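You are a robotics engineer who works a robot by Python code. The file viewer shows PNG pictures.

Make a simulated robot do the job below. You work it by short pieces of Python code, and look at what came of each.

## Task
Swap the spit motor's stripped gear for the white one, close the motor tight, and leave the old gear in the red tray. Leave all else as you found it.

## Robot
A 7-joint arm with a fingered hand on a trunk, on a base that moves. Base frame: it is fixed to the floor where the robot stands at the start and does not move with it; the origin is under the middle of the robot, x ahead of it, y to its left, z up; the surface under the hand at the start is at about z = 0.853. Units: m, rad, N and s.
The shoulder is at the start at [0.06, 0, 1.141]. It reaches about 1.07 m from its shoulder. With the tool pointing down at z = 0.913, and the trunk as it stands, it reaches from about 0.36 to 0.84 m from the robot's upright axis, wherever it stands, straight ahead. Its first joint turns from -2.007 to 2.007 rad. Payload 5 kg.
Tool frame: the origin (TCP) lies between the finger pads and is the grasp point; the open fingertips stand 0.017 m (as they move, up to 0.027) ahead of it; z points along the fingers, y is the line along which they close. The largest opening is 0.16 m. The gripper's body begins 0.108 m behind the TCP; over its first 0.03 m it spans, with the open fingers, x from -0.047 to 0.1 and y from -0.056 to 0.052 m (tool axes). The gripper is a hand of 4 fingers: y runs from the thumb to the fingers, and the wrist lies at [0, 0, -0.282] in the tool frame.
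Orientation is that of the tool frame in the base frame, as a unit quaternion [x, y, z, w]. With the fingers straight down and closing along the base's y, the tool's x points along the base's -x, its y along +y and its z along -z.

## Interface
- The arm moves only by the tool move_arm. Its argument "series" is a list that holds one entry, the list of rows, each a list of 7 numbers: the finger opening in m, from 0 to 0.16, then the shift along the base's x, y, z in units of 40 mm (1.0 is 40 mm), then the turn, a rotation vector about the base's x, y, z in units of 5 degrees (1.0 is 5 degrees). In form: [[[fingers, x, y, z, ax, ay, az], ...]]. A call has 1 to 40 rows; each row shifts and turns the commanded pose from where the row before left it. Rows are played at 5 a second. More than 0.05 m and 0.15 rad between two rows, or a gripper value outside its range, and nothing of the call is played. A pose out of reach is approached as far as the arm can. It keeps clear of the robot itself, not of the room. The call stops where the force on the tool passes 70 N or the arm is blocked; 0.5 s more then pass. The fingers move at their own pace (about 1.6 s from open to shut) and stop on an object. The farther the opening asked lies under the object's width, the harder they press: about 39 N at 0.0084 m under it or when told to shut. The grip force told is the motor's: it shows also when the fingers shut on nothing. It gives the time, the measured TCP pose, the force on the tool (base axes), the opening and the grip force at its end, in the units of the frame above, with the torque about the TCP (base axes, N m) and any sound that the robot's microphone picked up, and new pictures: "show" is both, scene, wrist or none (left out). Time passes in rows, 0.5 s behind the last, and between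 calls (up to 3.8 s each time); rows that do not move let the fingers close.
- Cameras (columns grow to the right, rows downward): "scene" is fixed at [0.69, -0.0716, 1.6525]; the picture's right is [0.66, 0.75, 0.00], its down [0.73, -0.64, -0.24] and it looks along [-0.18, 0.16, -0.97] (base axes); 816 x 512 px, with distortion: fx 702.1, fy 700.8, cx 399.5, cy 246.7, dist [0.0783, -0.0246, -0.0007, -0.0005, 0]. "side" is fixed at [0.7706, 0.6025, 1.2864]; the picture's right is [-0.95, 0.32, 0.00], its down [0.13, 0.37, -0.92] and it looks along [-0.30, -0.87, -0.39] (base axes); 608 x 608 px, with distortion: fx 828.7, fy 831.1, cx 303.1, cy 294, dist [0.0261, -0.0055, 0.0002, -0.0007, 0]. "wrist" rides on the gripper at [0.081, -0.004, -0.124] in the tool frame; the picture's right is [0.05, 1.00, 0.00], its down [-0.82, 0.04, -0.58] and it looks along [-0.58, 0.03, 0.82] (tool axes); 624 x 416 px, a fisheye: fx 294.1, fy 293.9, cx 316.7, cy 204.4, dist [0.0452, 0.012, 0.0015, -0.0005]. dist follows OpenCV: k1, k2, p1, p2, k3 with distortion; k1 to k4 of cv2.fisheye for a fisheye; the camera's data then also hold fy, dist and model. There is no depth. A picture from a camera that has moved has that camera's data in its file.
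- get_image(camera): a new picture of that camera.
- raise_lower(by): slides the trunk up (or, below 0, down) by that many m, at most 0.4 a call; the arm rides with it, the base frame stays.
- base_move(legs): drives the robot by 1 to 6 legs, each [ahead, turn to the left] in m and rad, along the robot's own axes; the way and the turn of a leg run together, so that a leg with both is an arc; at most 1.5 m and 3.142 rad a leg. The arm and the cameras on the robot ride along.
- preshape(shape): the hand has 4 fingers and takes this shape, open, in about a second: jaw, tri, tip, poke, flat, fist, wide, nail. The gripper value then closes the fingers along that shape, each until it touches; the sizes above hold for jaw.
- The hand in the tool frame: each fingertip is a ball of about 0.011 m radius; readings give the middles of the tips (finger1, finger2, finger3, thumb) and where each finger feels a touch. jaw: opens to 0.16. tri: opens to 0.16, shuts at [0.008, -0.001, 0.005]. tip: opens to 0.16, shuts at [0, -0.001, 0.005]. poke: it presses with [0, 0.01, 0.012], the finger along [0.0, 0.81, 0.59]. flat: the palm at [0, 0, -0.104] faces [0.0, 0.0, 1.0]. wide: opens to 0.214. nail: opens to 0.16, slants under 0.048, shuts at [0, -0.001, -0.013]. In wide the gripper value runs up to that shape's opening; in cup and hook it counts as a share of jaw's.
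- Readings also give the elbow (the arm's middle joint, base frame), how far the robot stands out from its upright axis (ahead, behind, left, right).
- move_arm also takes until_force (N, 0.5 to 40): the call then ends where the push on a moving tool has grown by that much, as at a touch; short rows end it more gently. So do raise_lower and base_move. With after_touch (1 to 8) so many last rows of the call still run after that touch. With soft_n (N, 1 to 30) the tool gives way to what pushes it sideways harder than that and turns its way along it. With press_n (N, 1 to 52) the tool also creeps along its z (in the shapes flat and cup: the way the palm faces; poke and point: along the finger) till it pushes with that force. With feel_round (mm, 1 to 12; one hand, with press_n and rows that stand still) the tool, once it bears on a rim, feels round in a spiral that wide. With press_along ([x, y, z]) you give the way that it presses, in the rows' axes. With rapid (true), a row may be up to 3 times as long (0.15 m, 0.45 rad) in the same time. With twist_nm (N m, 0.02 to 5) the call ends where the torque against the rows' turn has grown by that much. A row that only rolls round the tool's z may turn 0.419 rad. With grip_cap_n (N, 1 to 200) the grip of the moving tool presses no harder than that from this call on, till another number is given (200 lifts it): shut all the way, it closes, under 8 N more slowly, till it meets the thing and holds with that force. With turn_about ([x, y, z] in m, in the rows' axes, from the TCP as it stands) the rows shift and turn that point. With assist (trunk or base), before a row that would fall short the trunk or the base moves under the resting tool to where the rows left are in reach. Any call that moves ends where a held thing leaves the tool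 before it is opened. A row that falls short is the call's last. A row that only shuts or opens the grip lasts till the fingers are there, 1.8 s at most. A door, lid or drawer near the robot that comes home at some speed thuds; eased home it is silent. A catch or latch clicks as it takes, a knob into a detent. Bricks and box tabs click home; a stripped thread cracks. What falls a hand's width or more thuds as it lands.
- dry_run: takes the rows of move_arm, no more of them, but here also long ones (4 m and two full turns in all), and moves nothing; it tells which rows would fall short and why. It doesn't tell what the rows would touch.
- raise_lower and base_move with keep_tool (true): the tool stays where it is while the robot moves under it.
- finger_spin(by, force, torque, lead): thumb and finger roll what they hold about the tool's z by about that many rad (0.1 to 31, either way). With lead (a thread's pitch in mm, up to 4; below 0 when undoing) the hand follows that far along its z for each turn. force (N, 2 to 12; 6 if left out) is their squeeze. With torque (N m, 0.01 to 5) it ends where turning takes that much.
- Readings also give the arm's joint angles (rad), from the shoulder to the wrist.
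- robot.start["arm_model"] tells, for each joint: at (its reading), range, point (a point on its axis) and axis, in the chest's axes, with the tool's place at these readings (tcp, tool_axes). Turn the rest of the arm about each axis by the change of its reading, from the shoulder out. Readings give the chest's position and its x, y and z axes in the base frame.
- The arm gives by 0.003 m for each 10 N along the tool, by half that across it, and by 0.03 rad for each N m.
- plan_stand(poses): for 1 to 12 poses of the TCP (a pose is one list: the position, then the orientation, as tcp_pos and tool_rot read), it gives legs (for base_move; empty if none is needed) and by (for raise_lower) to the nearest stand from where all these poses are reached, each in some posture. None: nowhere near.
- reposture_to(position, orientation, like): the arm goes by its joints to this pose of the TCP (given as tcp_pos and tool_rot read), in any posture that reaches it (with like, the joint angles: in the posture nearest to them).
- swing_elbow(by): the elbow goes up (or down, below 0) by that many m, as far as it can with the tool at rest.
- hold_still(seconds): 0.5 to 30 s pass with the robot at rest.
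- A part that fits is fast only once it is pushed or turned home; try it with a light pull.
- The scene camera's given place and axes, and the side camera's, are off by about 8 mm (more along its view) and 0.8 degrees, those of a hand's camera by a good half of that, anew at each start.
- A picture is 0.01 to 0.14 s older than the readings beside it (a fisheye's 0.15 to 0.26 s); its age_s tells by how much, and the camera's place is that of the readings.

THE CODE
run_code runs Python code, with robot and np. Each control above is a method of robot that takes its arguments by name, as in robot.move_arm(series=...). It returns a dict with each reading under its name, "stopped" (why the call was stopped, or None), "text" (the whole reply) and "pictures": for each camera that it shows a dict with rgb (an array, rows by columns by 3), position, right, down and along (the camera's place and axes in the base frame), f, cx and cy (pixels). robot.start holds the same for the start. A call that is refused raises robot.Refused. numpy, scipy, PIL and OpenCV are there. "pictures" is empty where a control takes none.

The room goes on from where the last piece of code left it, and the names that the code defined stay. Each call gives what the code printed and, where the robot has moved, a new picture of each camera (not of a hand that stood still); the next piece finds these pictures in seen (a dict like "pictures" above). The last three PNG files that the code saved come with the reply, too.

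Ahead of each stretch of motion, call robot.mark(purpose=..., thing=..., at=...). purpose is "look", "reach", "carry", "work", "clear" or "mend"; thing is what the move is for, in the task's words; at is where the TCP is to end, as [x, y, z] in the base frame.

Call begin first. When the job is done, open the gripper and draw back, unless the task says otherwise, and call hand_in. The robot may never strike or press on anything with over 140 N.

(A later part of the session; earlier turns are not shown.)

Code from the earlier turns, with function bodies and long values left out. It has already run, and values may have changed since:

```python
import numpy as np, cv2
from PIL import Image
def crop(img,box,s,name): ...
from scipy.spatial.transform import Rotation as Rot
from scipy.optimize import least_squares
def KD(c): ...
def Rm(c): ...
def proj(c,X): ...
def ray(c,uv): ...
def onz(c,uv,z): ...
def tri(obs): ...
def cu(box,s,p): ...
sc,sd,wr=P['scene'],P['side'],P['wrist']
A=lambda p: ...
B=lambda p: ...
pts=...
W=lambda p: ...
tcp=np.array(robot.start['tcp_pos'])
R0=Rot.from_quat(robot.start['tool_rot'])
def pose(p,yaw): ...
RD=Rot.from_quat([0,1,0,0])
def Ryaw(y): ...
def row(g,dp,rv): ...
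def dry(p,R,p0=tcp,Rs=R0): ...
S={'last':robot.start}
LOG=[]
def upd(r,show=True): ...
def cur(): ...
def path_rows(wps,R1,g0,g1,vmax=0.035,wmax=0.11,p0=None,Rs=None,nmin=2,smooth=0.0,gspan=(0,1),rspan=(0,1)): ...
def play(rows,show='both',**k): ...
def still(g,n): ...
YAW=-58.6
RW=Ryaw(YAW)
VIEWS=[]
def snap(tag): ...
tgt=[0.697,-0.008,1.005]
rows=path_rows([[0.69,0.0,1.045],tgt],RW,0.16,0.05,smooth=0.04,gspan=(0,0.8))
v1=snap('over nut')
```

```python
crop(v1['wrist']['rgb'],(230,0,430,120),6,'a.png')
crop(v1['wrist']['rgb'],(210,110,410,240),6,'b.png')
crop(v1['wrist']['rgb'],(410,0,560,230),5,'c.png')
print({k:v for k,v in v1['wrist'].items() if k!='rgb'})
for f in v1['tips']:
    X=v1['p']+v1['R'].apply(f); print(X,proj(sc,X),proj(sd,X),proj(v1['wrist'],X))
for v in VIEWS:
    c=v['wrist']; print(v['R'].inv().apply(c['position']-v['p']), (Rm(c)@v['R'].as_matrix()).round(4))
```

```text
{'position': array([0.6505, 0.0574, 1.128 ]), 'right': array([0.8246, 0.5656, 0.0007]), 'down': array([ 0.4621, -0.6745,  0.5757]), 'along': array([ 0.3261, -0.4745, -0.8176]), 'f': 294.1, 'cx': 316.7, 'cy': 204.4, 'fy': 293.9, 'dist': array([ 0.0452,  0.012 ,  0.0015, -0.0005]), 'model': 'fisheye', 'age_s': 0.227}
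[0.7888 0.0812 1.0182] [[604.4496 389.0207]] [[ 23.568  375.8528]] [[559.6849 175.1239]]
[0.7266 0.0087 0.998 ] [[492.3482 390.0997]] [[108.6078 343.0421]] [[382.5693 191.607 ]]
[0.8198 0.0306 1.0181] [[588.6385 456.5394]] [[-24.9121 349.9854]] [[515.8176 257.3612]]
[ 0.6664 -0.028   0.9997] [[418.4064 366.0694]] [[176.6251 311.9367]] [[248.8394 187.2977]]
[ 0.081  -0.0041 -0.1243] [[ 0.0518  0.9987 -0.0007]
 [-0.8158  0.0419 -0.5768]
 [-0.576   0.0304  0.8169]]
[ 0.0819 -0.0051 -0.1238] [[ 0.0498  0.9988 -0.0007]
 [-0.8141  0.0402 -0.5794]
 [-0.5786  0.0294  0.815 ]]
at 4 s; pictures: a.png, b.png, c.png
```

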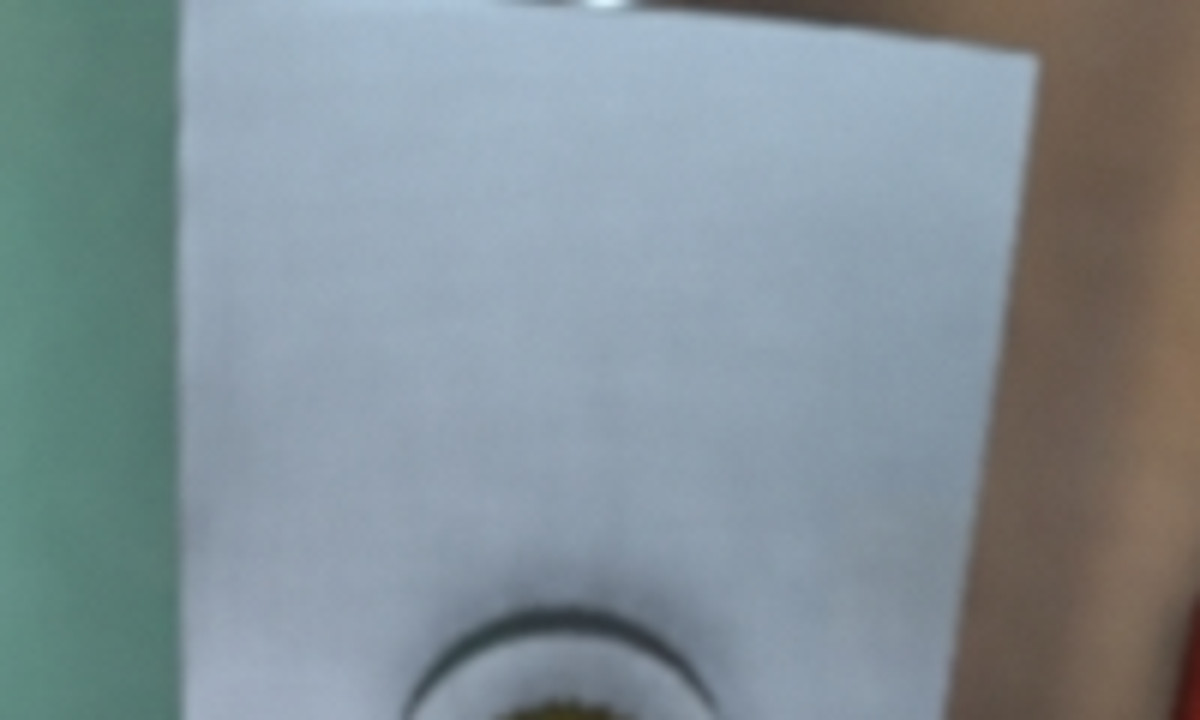

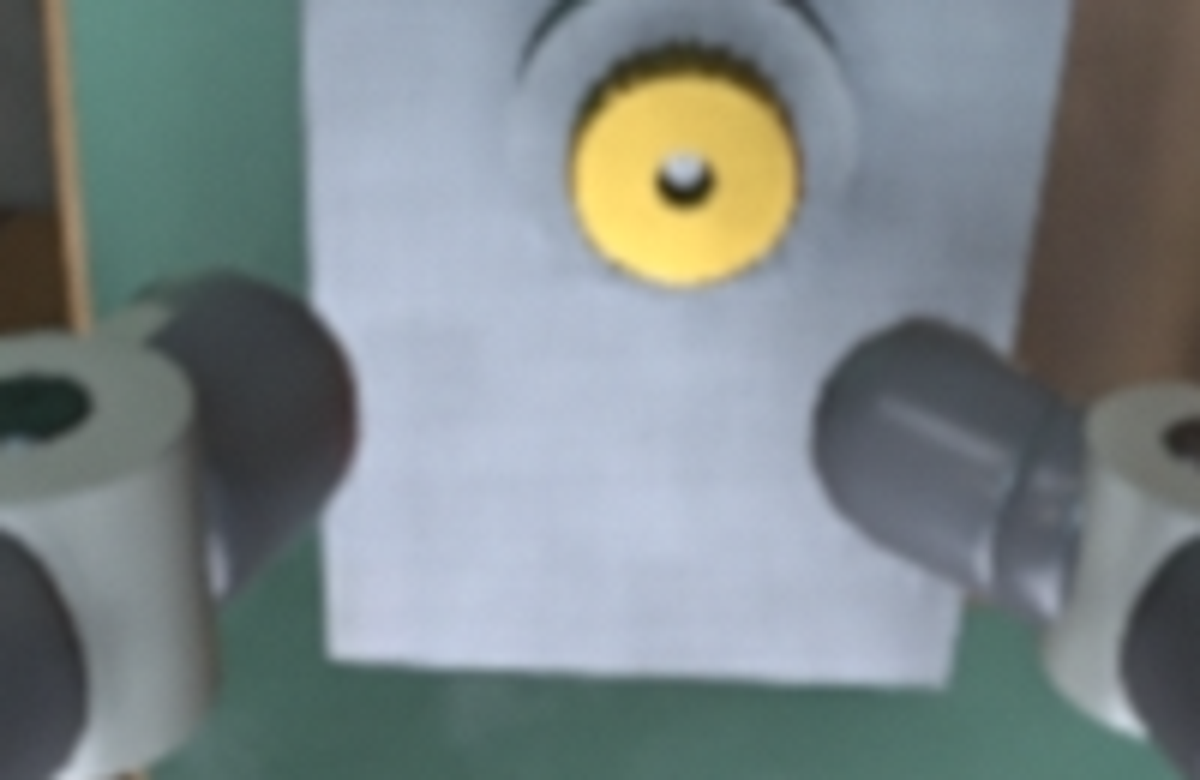

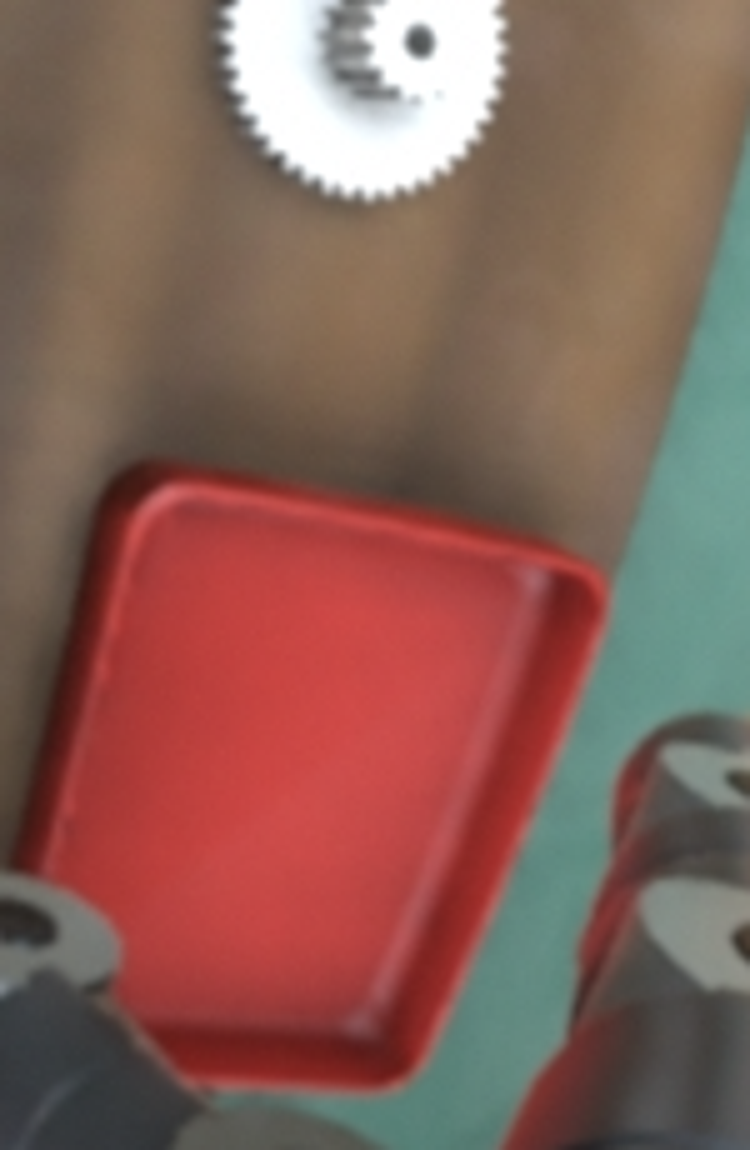

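```python
r=robot.get_image(camera='wrist'); print(r['text']); print(r.keys())
v1b=snap('over nut b')
print({k:v for k,v in v1b['wrist'].items() if k!='rgb'})
from PIL import ImageDraw
def overlay(c,box,s,name,pts=(),circ=(),lines=(),gamma=1.0):
    x0,y0,x1,y1=box
    a=c['rgb'][y0:y1,x0:x1]
    if gamma!=1: a=(255*(a/255.)**gamma).astype(np.uint8)
    im=Image.fromarray(a).resize(((x1-x0)*s,(y1-y0)*s),Image.BICUBIC); d=ImageDraw.Draw(im)
    T=lambda uv:((uv[0]-x0+.5)*s-.5,(uv[1]-y0+.5)*s-.5)
    for X in pts:
        u,v=T(proj(c,X)[0]); d.line([u-6,v,u+6,v],fill=(255,0,0)); d.line([u,v-6,u,v+6],fill=(255,0,0))
    for L in lines:
        d.line([T(q) for q in proj(c,L)],fill=(255,0,255))
    im.save(name)
def sph(c,X,r):
    d=X-c['position']; D=np.linalg.norm(d); d/=D; a=np.cross(d,[0.3,0.2,1]);a/=np.linalg.norm(a);b=np.cross(d,a)
    t=np.linspace(0,2*np.pi,50); return X+r*(np.outer(np.cos(t),a)+np.outer(np.sin(t),b))
def circ(X,r):
    t=np.linspace(0,2*np.pi,80); return np.array(X)+r*np.c_[np.cos(t),np.sin(t),0*t]
T=[v1b['p']+v1b['R'].apply(f) for f in v1b['tips']]
overlay(v1b['wrist'],(170,110,470,260),4,'a.png',T,lines=[sph(v1b['wrist'],X,0.011) for X in T])
overlay(v1b['side'],(0,260,240,420),5,'b.png',T,lines=[sph(v1b['side'],X,0.011) for X in T])
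T0=[tcp+R0.apply(f) for f in robot.start['fingertips']]
overlay(wr,(100,100,560,280),3,'c.png',T0,lines=[sph(wr,X,0.011) for X in T0])
```

```text
taken
dict_keys(['stopped', 'text', 'taken', 'pictures'])
{'position': array([0.6505, 0.0574, 1.128 ]), 'right': array([0.8246, 0.5656, 0.0007]), 'down': array([ 0.4621, -0.6745,  0.5757]), 'along': array([ 0.3261, -0.4745, -0.8176]), 'f': 294.1, 'cx': 316.7, 'cy': 204.4, 'fy': 293.9, 'dist': array([ 0.0452,  0.012 ,  0.0015, -0.0005]), 'model': 'fisheye', 'age_s': 0.227}
at 4 s; pictures: a.png, b.png, c.png
```

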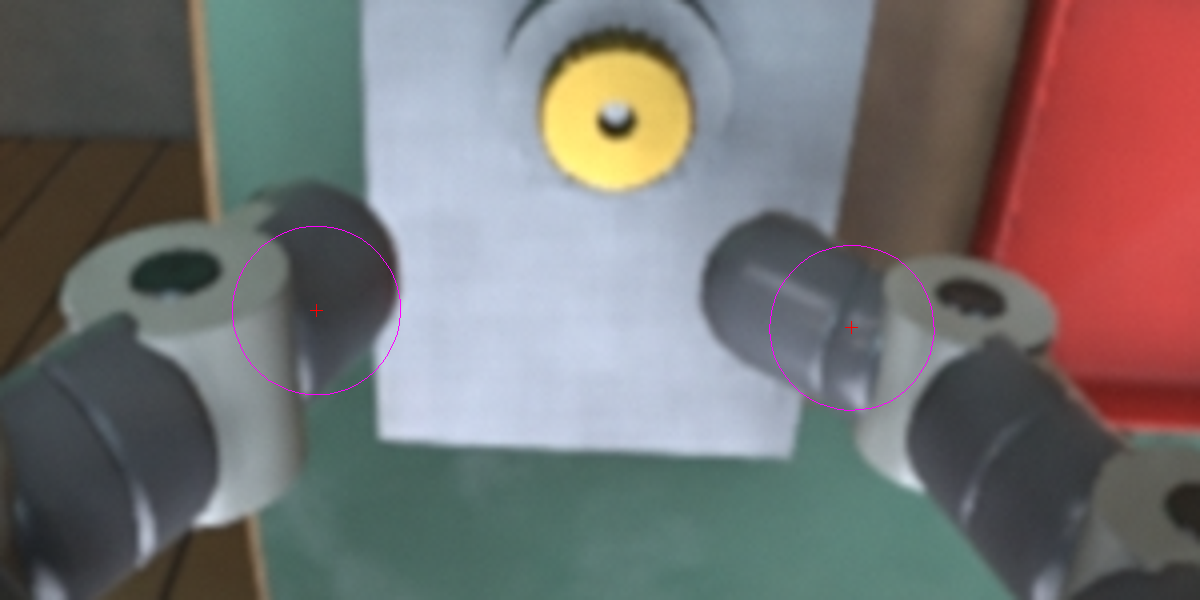

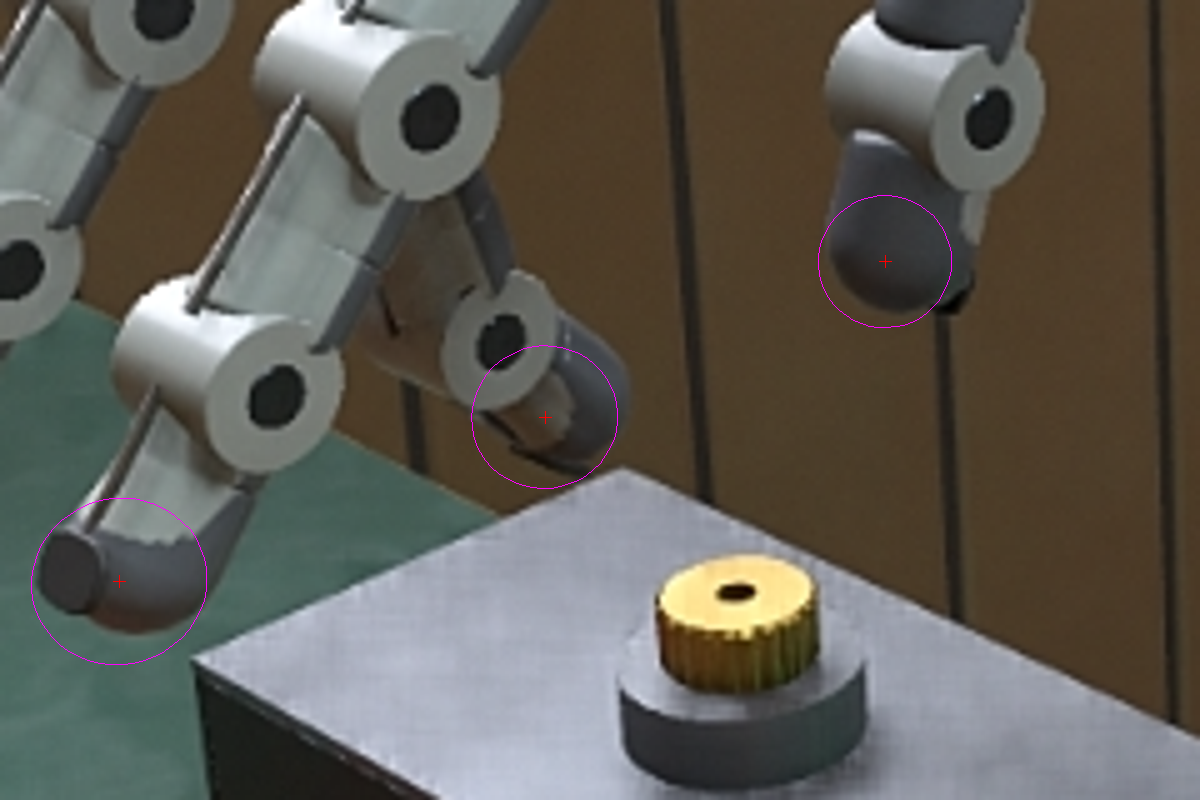

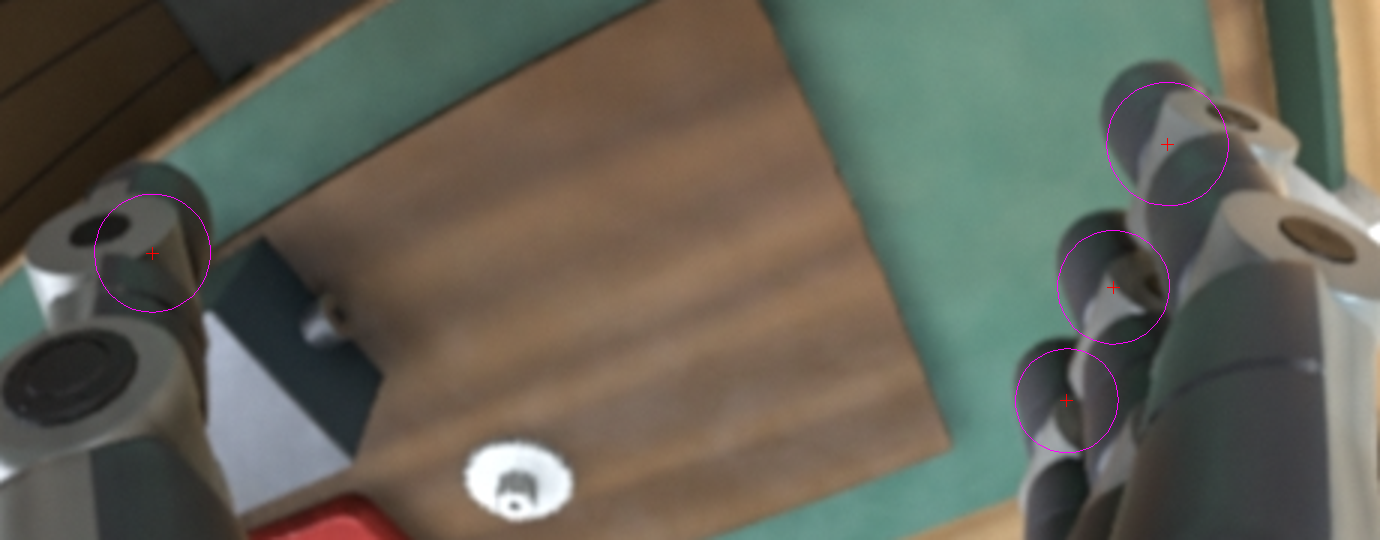

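```python
upd(robot.hold_still(seconds=0.6))
VIEWS.pop(); VIEWS.pop()
v1=snap('over nut')
print({k:v for k,v in v1['wrist'].items() if k!='rgb'})
T=[v1['p']+v1['R'].apply(f) for f in v1['tips']]
overlay(v1['wrist'],(210,110,410,240),6,'a.png',T,lines=[sph(v1['wrist'],X,0.011) for X in T])
overlay(v1['side'],(0,260,240,420),5,'b.png',T,lines=[sph(v1['side'],X,0.011) for X in T])
crop(v1['wrist']['rgb'],(340,0,540,120),6,'c.png')
```

```text
time: 4.6
tcp_pos: [0.6968, -0.0098, 1.0049]
tool_rot: [0.488, 0.873, -0.001, -0.001]
ft_force: [0.2, 0.1, -0.2]
mean force: [0.01, -0.19, -0.06]
moment: [0.0, -0.01, 0.02]
grip_width: 0.0499
grasp_force: 0.0
shape: tip
fingertips: [[0.0292, 0.1252, -0.0143], [0.0, 0.0353, 0.0076], [-0.0302, 0.1251, -0.0145], [-0.0012, -0.0381, 0.0038]]
joint angles: [0.033, 0.654, 0.028, 1.37, -0.386, 1.318, -0.923]
elbow: [0.3251, -0.0083, 1.4261]
trunk travel left (down, up): [-0.75, 0.24]
robot x, y, heading: [0.0027, 0.0005, 0.001]
stands out: [0.838, 0.302, 0.345, 0.345]
chest position: [-0.0003, 0.0001, 1.1421]
chest axes: [[1.0, 0.0, -0.0001], [0.0, 1.0, -0.0001], [0.0001, 0.0001, 1.0]]
{'position': array([0.6503, 0.0578, 1.1283]), 'right': array([0.8241, 0.5664, 0.0013]), 'down': array([ 0.4622, -0.674 ,  0.5762]), 'along': array([ 0.3272, -0.4743, -0.8172]), 'f': 294.1, 'cx': 316.7, 'cy': 204.4, 'fy': 293.9, 'dist': array([ 0.0452,  0.012 ,  0.0015, -0.0005]), 'model': 'fisheye', 'age_s': 0.225}
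at 5 s; pictures: scene, wrist, side, a.png, b.png, c.png
```

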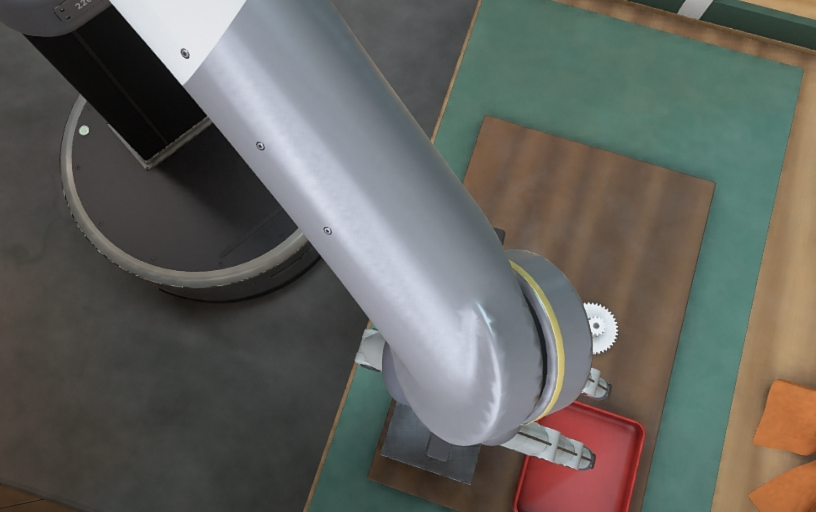

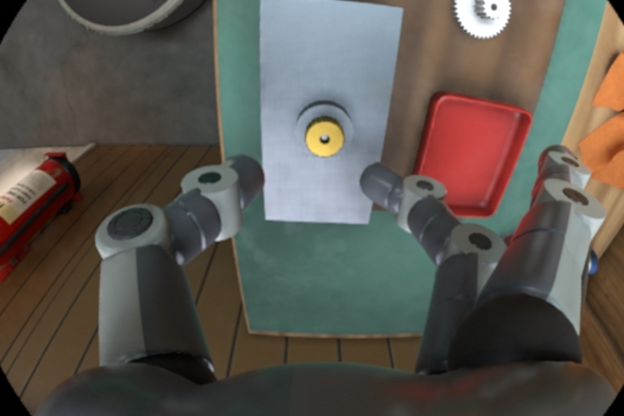

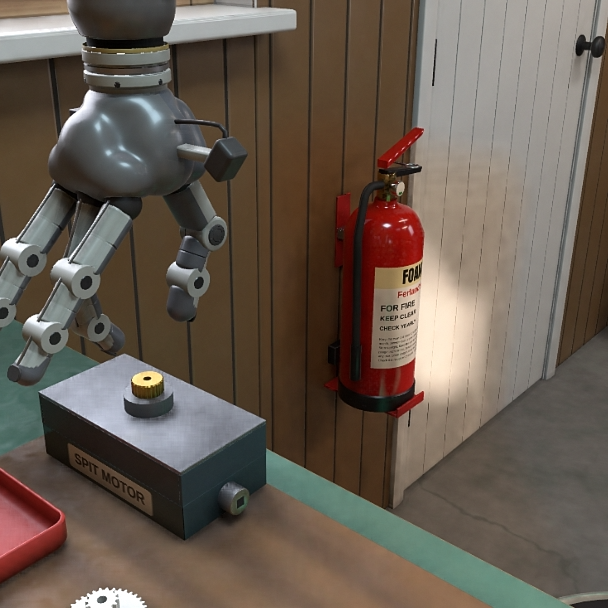

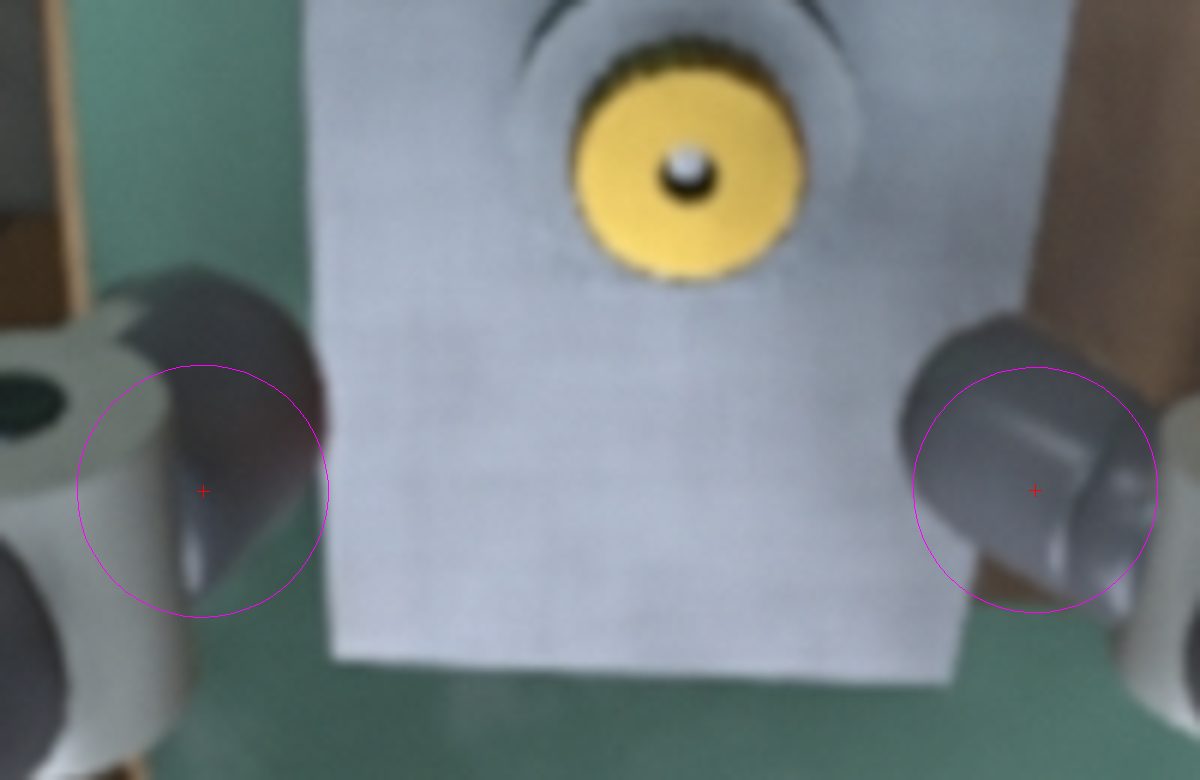

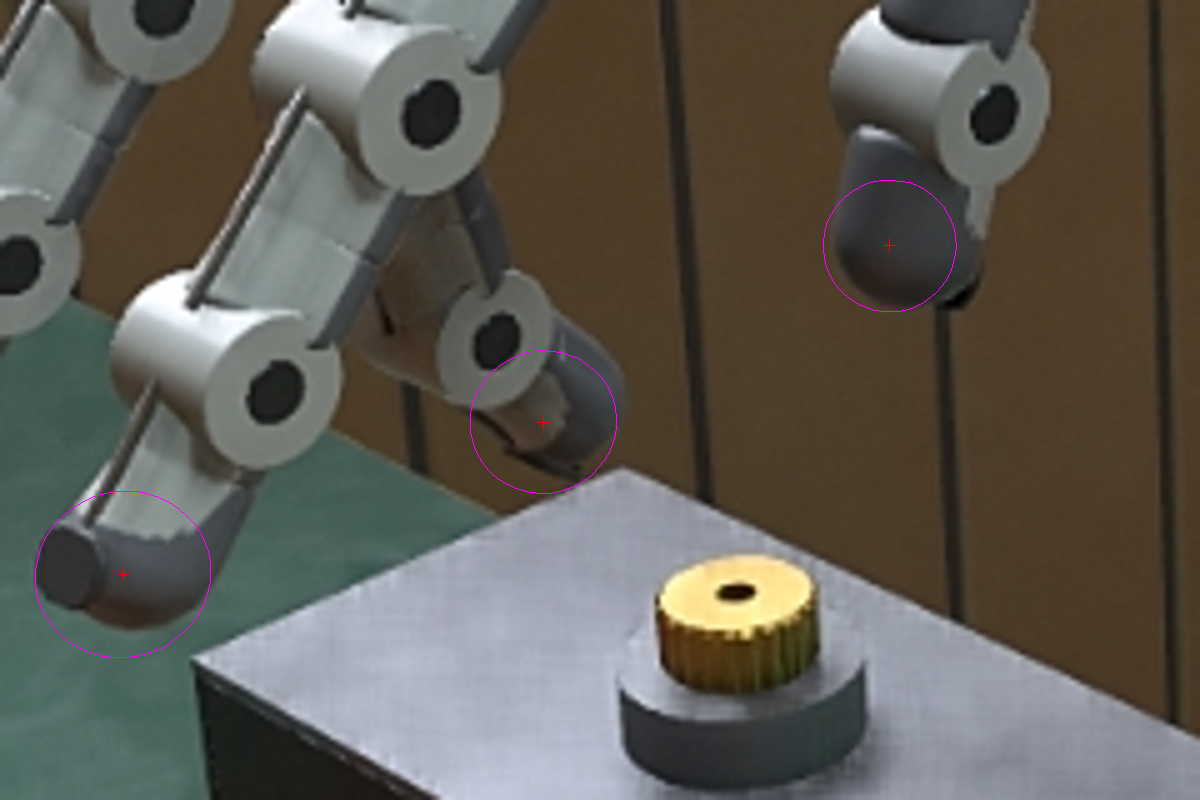

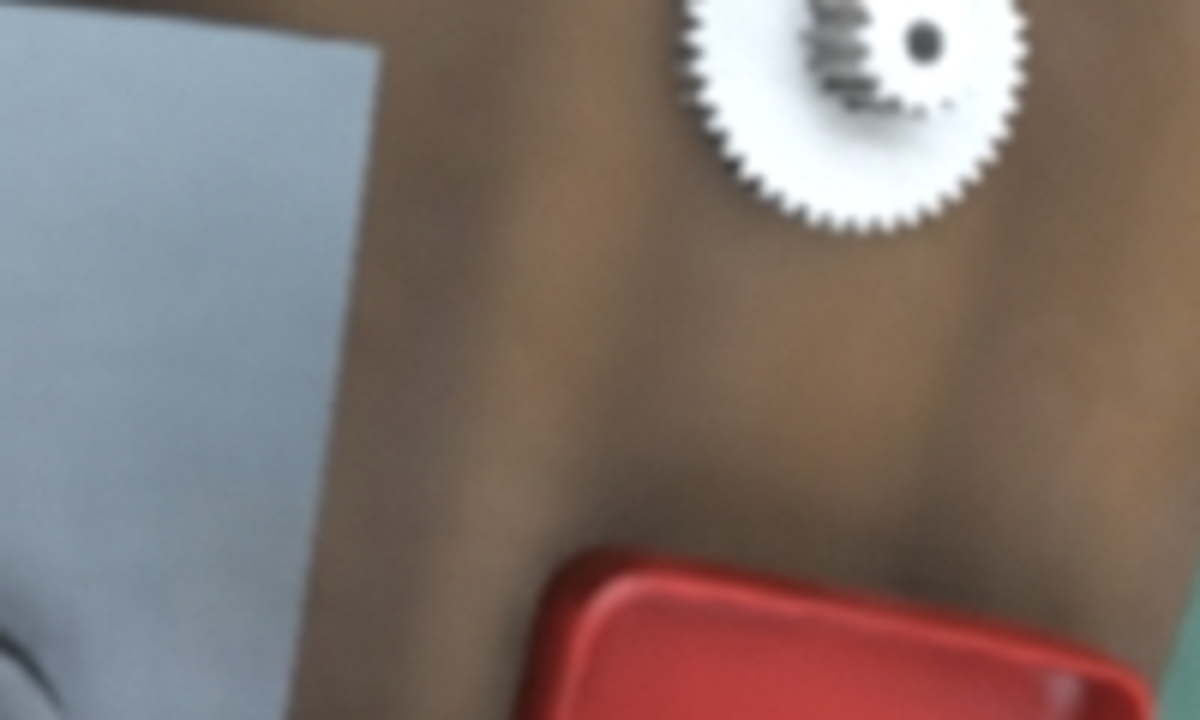

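```python
MP=np.array([0.081,-0.0041,-0.1243]); MR=Rm(wr)@R0.as_matrix()   # nominal mount: cam rows in the tool frame
def toolpose(c):
    Rt=Rm(c).T@MR
    return c['position']-Rt@MP, Rot.from_matrix(Rt)
def adj(c,x):
    c=dict(c); M=Rm(c)
    c['position']=c['position']+x[:3]@M
    M2=Rot.from_rotvec(x[3:6]).as_matrix()@M
    c['right'],c['down'],c['along']=M2; return c
print(toolpose(v1['wrist'])[0],toolpose(v1['wrist'])[1].as_quat())
w1=v1['wrist']; Wb=lambda p:cu((210,110),6,p); Wc=lambda p:cu((340,0),6,p); Sb=lambda p:cu((0,260),5,p); W0=lambda p:cu((100,100),3,p)
OBS=[] # (kind, cam, name or fixed point, uv, sigma)
def ob(kind,c,n,uv,s=0.5): OBS.append((kind,c,n,np.array(uv,float),s))
for k,(a,b) in pts.items(): ob('scene',sc,k,A(a),0.4); ob('side',sd,k,B(b),0.4)
ob('wrist',wr,'c_ul',W((178,320)),1);ob('wrist',wr,'c_ur',W((468,626)),0.7);ob('wrist',wr,'gear',W((790,711)))
ob('side',sd,'b_ur',B((738,838)));ob('wrist',wr,'b_ur',W((527,452)),.7);ob('side',sd,'b_ul',B((1064,614)));ob('wrist',wr,'b_ul',W((288,174)),.7)
ob('scene',sc,'board1',(485,115),1);ob('wrist',wr,'board1',(346,87),1);ob('scene',sc,'board2',(715,182),1);ob('wrist',wr,'board2',(416,249),1)
ob('wrist',w1,'nut',Wb((689,174)),.3);ob('wrist',w1,'c_ll',Wb((331,660)));ob('wrist',w1,'c_lr',Wb((952,687)));ob('wrist',w1,'c_ur',Wc((382,46)));ob('wrist',w1,'gear',Wc((924,42)),.3)
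p1,R1=toolpose(w1); tp=lambda f:p1+R1.apply(f)
ob('wrist',w1,tp([0,0.0355,0.0065]),Wb((1012,432)),1.5);ob('wrist',w1,tp([0,-0.0378,0.004]),Wb((190,400)),1.5)
ob('side',sd,tp([0,0.0355,0.0065]),Sb((562,402)),1.2);ob('side',sd,tp([0,-0.0378,0.004]),Sb((905,238)),1.2);ob('side',sd,tp([0.03,0.125,-0.014]),Sb((135,560)),1.5)
for f,uv in zip(([0.03,0.09,0.0065],[0,0.09,0.0065],[-0.03,0.09,0.0065],[0,-0.093,0.004]),((1155,115),(1108,262),(1062,386),(150,222))): ob('wrist',wr,tcp+R0.apply(f),W0(uv),2)
CAL={'scene':np.zeros(6),'side':np.zeros(6),'wrist':np.zeros(6)}; PT={}
EXTRA=[]
def BA(verbose=True):
    names=sorted({o[2] for o in OBS if isinstance(o[2],str)})
    for n in names:
        if n not in PT: PT[n]=tri([(adj(o[1],CAL[o[0]]),o[3]) for o in OBS if isinstance(o[2],str) and o[2]==n])[0]
    x0=np.r_[CAL['scene'],CAL['side'],CAL['wrist'],np.concatenate([PT[n] for n in names])]
    pri=np.r_[[.006,.006,.012,.012,.012,.012]*2,[.004,.004,.006,.008,.008,.008]]
    def un(x): return {'scene':x[:6],'side':x[6:12],'wrist':x[12:18]},{n:x[18+3*i:21+3*i] for i,n in enumerate(names)}
    def f(x):
        C,Q=un(x); r=[]
        for k,c,n,uv,s in OBS: r+=list((proj(adj(c,C[k]),Q[n] if isinstance(n,str) else n)[0]-uv)/s)
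        for e in EXTRA: r+=list(np.atleast_1d(e(Q)))
        return np.r_[r,x[:18]/pri]
    res=least_squares(f,x0,x_scale=0.001,loss='soft_l1',f_scale=2); C,Q=un(res.x); CAL.update(C); PT.update(Q)
    cov=np.linalg.inv(res.jac.T@res.jac); sdv=np.sqrt(np.diag(cov))
    if verbose:
        for k in C: print(k,C[k])
        for i,n in enumerate(names): print(n,Q[n],sdv[18+3*i:21+3*i])
        for i,o in enumerate(OBS):
            e=res.fun[2*i:2*i+2]
            if np.abs(e).max()>1.5: print('  res',o[0],o[2],e*o[4])
EXTRA.append(lambda Q:np.array([Q[n][2]-Q['c_ul'][2] for n in('c_ur','c_lr','c_ll')])/0.0003)
EXTRA.append(lambda Q:(Q['c_ul']+Q['c_lr']-Q['c_ur']-Q['c_ll'])[:2]/0.0004)
EXTRA.append(lambda Q:np.r_[(Q['b_ul']-Q['c_ul'])[:2],(Q['b_ur']-Q['c_ur'])[:2],Q['b_ul'][2]-Q['b_ur'][2],Q['board1'][2]-Q['b_ur'][2],Q['board2'][2]-Q['b_ur'][2]]/0.0007)
BA()
print(np.mean([PT[n] for n in('c_ul','c_ur','c_lr','c_ll')],axis=0))
```

```text
[ 0.6962 -0.009   1.0039] [ 0.4884  0.8726  0.0004 -0.0002]
scene [ 0.0074  0.0021 -0.0004 -0.0056 -0.0005  0.0001]
side [-0.0012 -0.0017  0.0015  0.0062  0.0007  0.0067]
wrist [ 0.0008  0.0058 -0.0006 -0.0057 -0.0046 -0.0004]
b_ul [0.6152 0.0498 0.8666] [0.0007 0.0008 0.0011]
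b_ur [0.693  0.0973 0.8667] [0.0007 0.0008 0.0011]
board1 [0.4917 0.2483 0.8665] [0.0012 0.0013 0.0013]
board2 [0.7307 0.3893 0.8665] [0.0018 0.002  0.0012]
c_ll [ 0.7067 -0.1013  0.9278] [0.0005 0.0007 0.0008]
c_lr [ 0.7853 -0.0531  0.9277] [0.0007 0.0008 0.0008]
c_ul [0.6145 0.0495 0.9277] [0.0005 0.0006 0.0008]
c_ur [0.693  0.0977 0.9275] [0.0006 0.0006 0.0008]
gear [0.7589 0.1612 0.8869] [0.0008 0.0009 0.0009]
nut [ 0.6996 -0.0016  0.9534] [0.0004 0.0005 0.0008]
[ 0.6999 -0.0018  0.9277]
at 5 s; pictures: none, as the robot has not moved
```

```python
def cc(v,k): return adj(v[k],CAL[k])
N=PT['nut'].copy()
L=[circ(N,0.0125),circ(N-[0,0,0.013],0.0125),circ(N-[0,0,0.013],0.019),circ([N[0],N[1],0.9277],0.019),circ(N,0.003)]
overlay(cc(v1,'side'),(110,360,190,425),14,'a.png',[N],lines=L)
overlay(cc(v1,'wrist'),(280,90,370,170),12,'b.png',[N],lines=L)
G=PT['gear'].copy()
L=[circ(G,0.0105),circ([G[0],G[1],0.871],0.0285),circ(G,0.003)]
overlay(cc(VIEWS[0],'scene'),(555,295,630,365),14,'c.png',[G],lines=L)
e=PT['c_ur']-PT['c_ul']; print(np.linalg.norm(e),np.degrees(np.arctan2(e[1],e[0]))); e=PT['c_ul']-PT['c_ll']; print(np.linalg.norm(e),np.degrees(np.arctan2(e[1],e[0])))
```

```text
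0.092093125544958 31.50363212769554
0.17682424345925937 121.43607661568105
at 5 s; pictures: a.png, b.png, c.png
```

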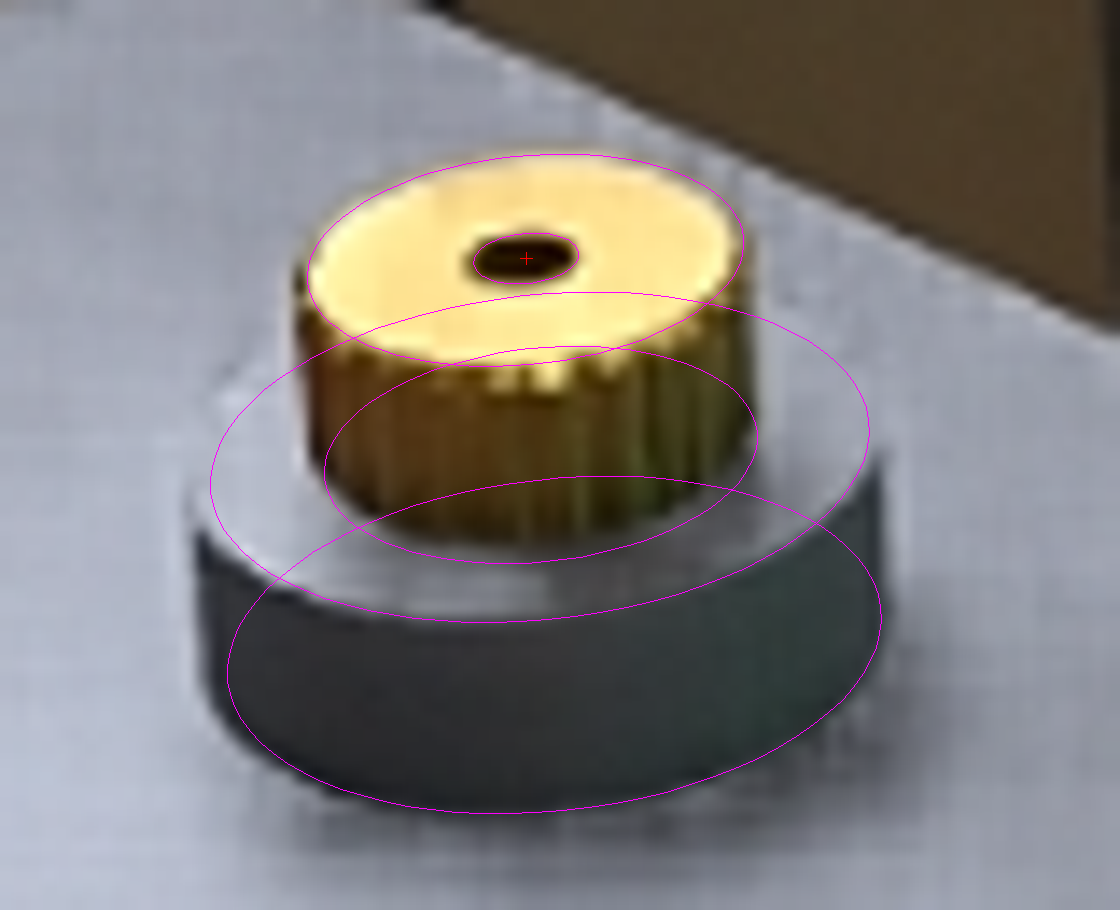

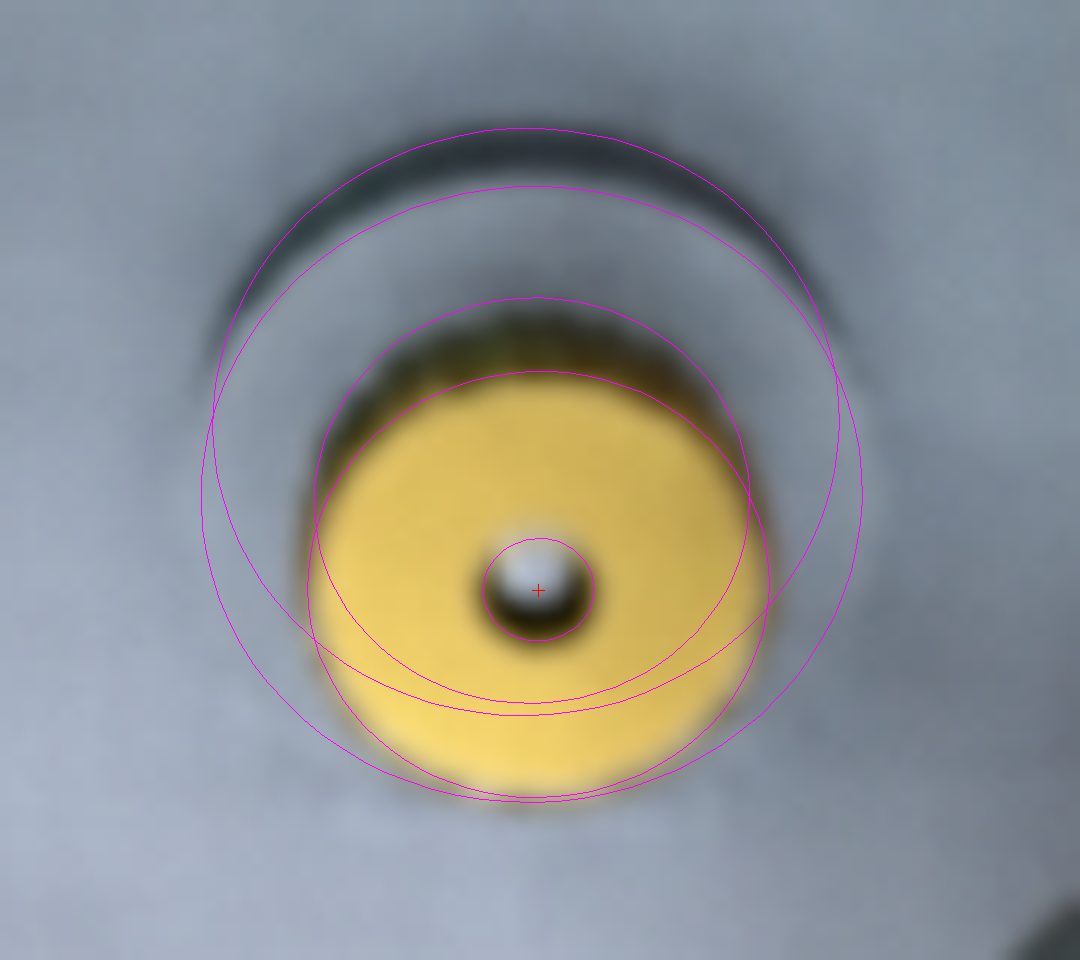

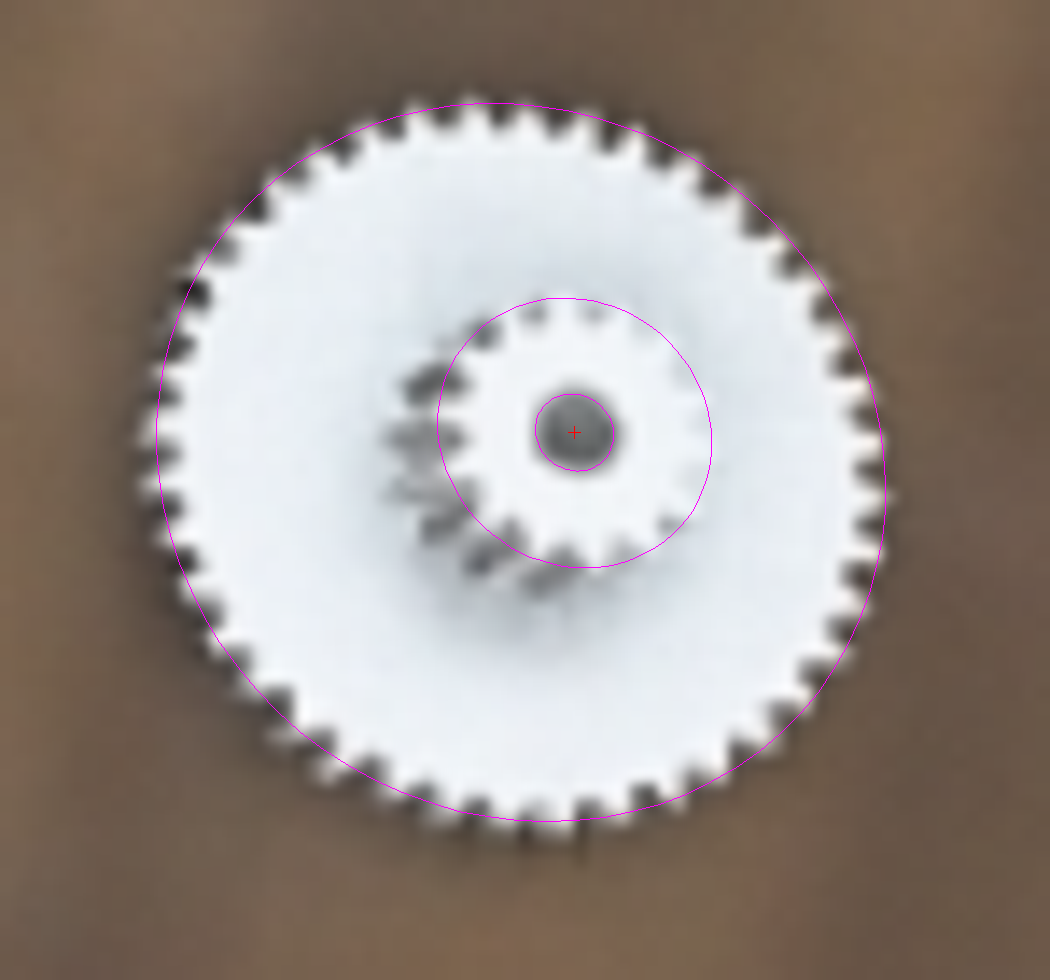

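```python
def cur():
    c=robot.get_image(camera='wrist')['pictures']['wrist']; return toolpose(c)
NXY=np.array([0.6997,-0.0017]); YAW=-58.55; RW=Ryaw(YAW)
tgt=[*NXY,0.9578]
robot.mark(purpose='reach',thing="the spit motor's brass nut",at=tgt)
rows=path_rows([[*NXY,0.98],tgt],RW,0.05,0.038,vmax=0.008,smooth=0.01,gspan=(0,0.4))+still(0.038,2)
play(rows,until_force=4)
v2=snap('at nut')
print(v2['p'],v2['R'].as_quat())
def tipsW(v): return [v['p']+v['R'].apply(f) for f in v['tips']]
T=tipsW(v2); print(T)
L=[circ(N,0.013),circ(N-[0,0,0.012],0.02)]
overlay(cc(v2,'wrist'),(230,120,400,240),7,'a.png',[N]+T,lines=L+[sph(cc(v2,'wrist'),T[1],0.011),sph(cc(v2,'wrist'),T[3],0.0125)])
overlay(cc(v2,'side'),(90,330,210,430),10,'b.png',[N]+T,lines=[sph(sd,T[1],0.011),sph(sd,T[3],0.0125)])
```

```text
time: 7.2
tcp_pos: [0.703, -0.0004, 0.958]
tool_rot: [0.489, 0.872, 0.0, -0.001]
ft_force: [0.4, 0.5, 0.5]
mean force: [0.06, -0.12, 0.32]
moment: [-0.03, 0.01, -0.01]
grip_width: 0.0389
grasp_force: 0.1
shape: tip
fingertips: [[0.0292, 0.1252, -0.0143], [0.0011, 0.0288, 0.0058], [-0.0302, 0.1251, -0.0145], [-0.0004, -0.0321, 0.0042]]
joint angles: [0.023, 0.719, 0.033, 1.386, -0.36, 1.22, -0.874]
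elbow: [0.3437, -0.005, 1.4035]
joints allow a turn about the tool's z of: [5.411, -2.443]
trunk travel left (down, up): [-0.75, 0.24]
robot x, y, heading: [0.0027, 0.0005, 0.001]
stands out: [0.843, 0.302, 0.345, 0.345]
chest position: [-0.0003, 0.0001, 1.1421]
chest axes: [[1.0, 0.0, -0.0001], [0.0, 1.0, -0.0001], [0.0001, 0.0001, 1.0]]
[0.7026 0.0002 0.9576] [ 0.488   0.8728 -0.0001 -0.0016]
[array([0.794 , 0.0906, 0.9717]), array([0.7265, 0.0162, 0.9517]), array([0.825 , 0.04  , 0.9718]), array([ 0.6754, -0.0169,  0.9534])]
at 7 s; pictures: scene, wrist, side, a.png, b.png
```

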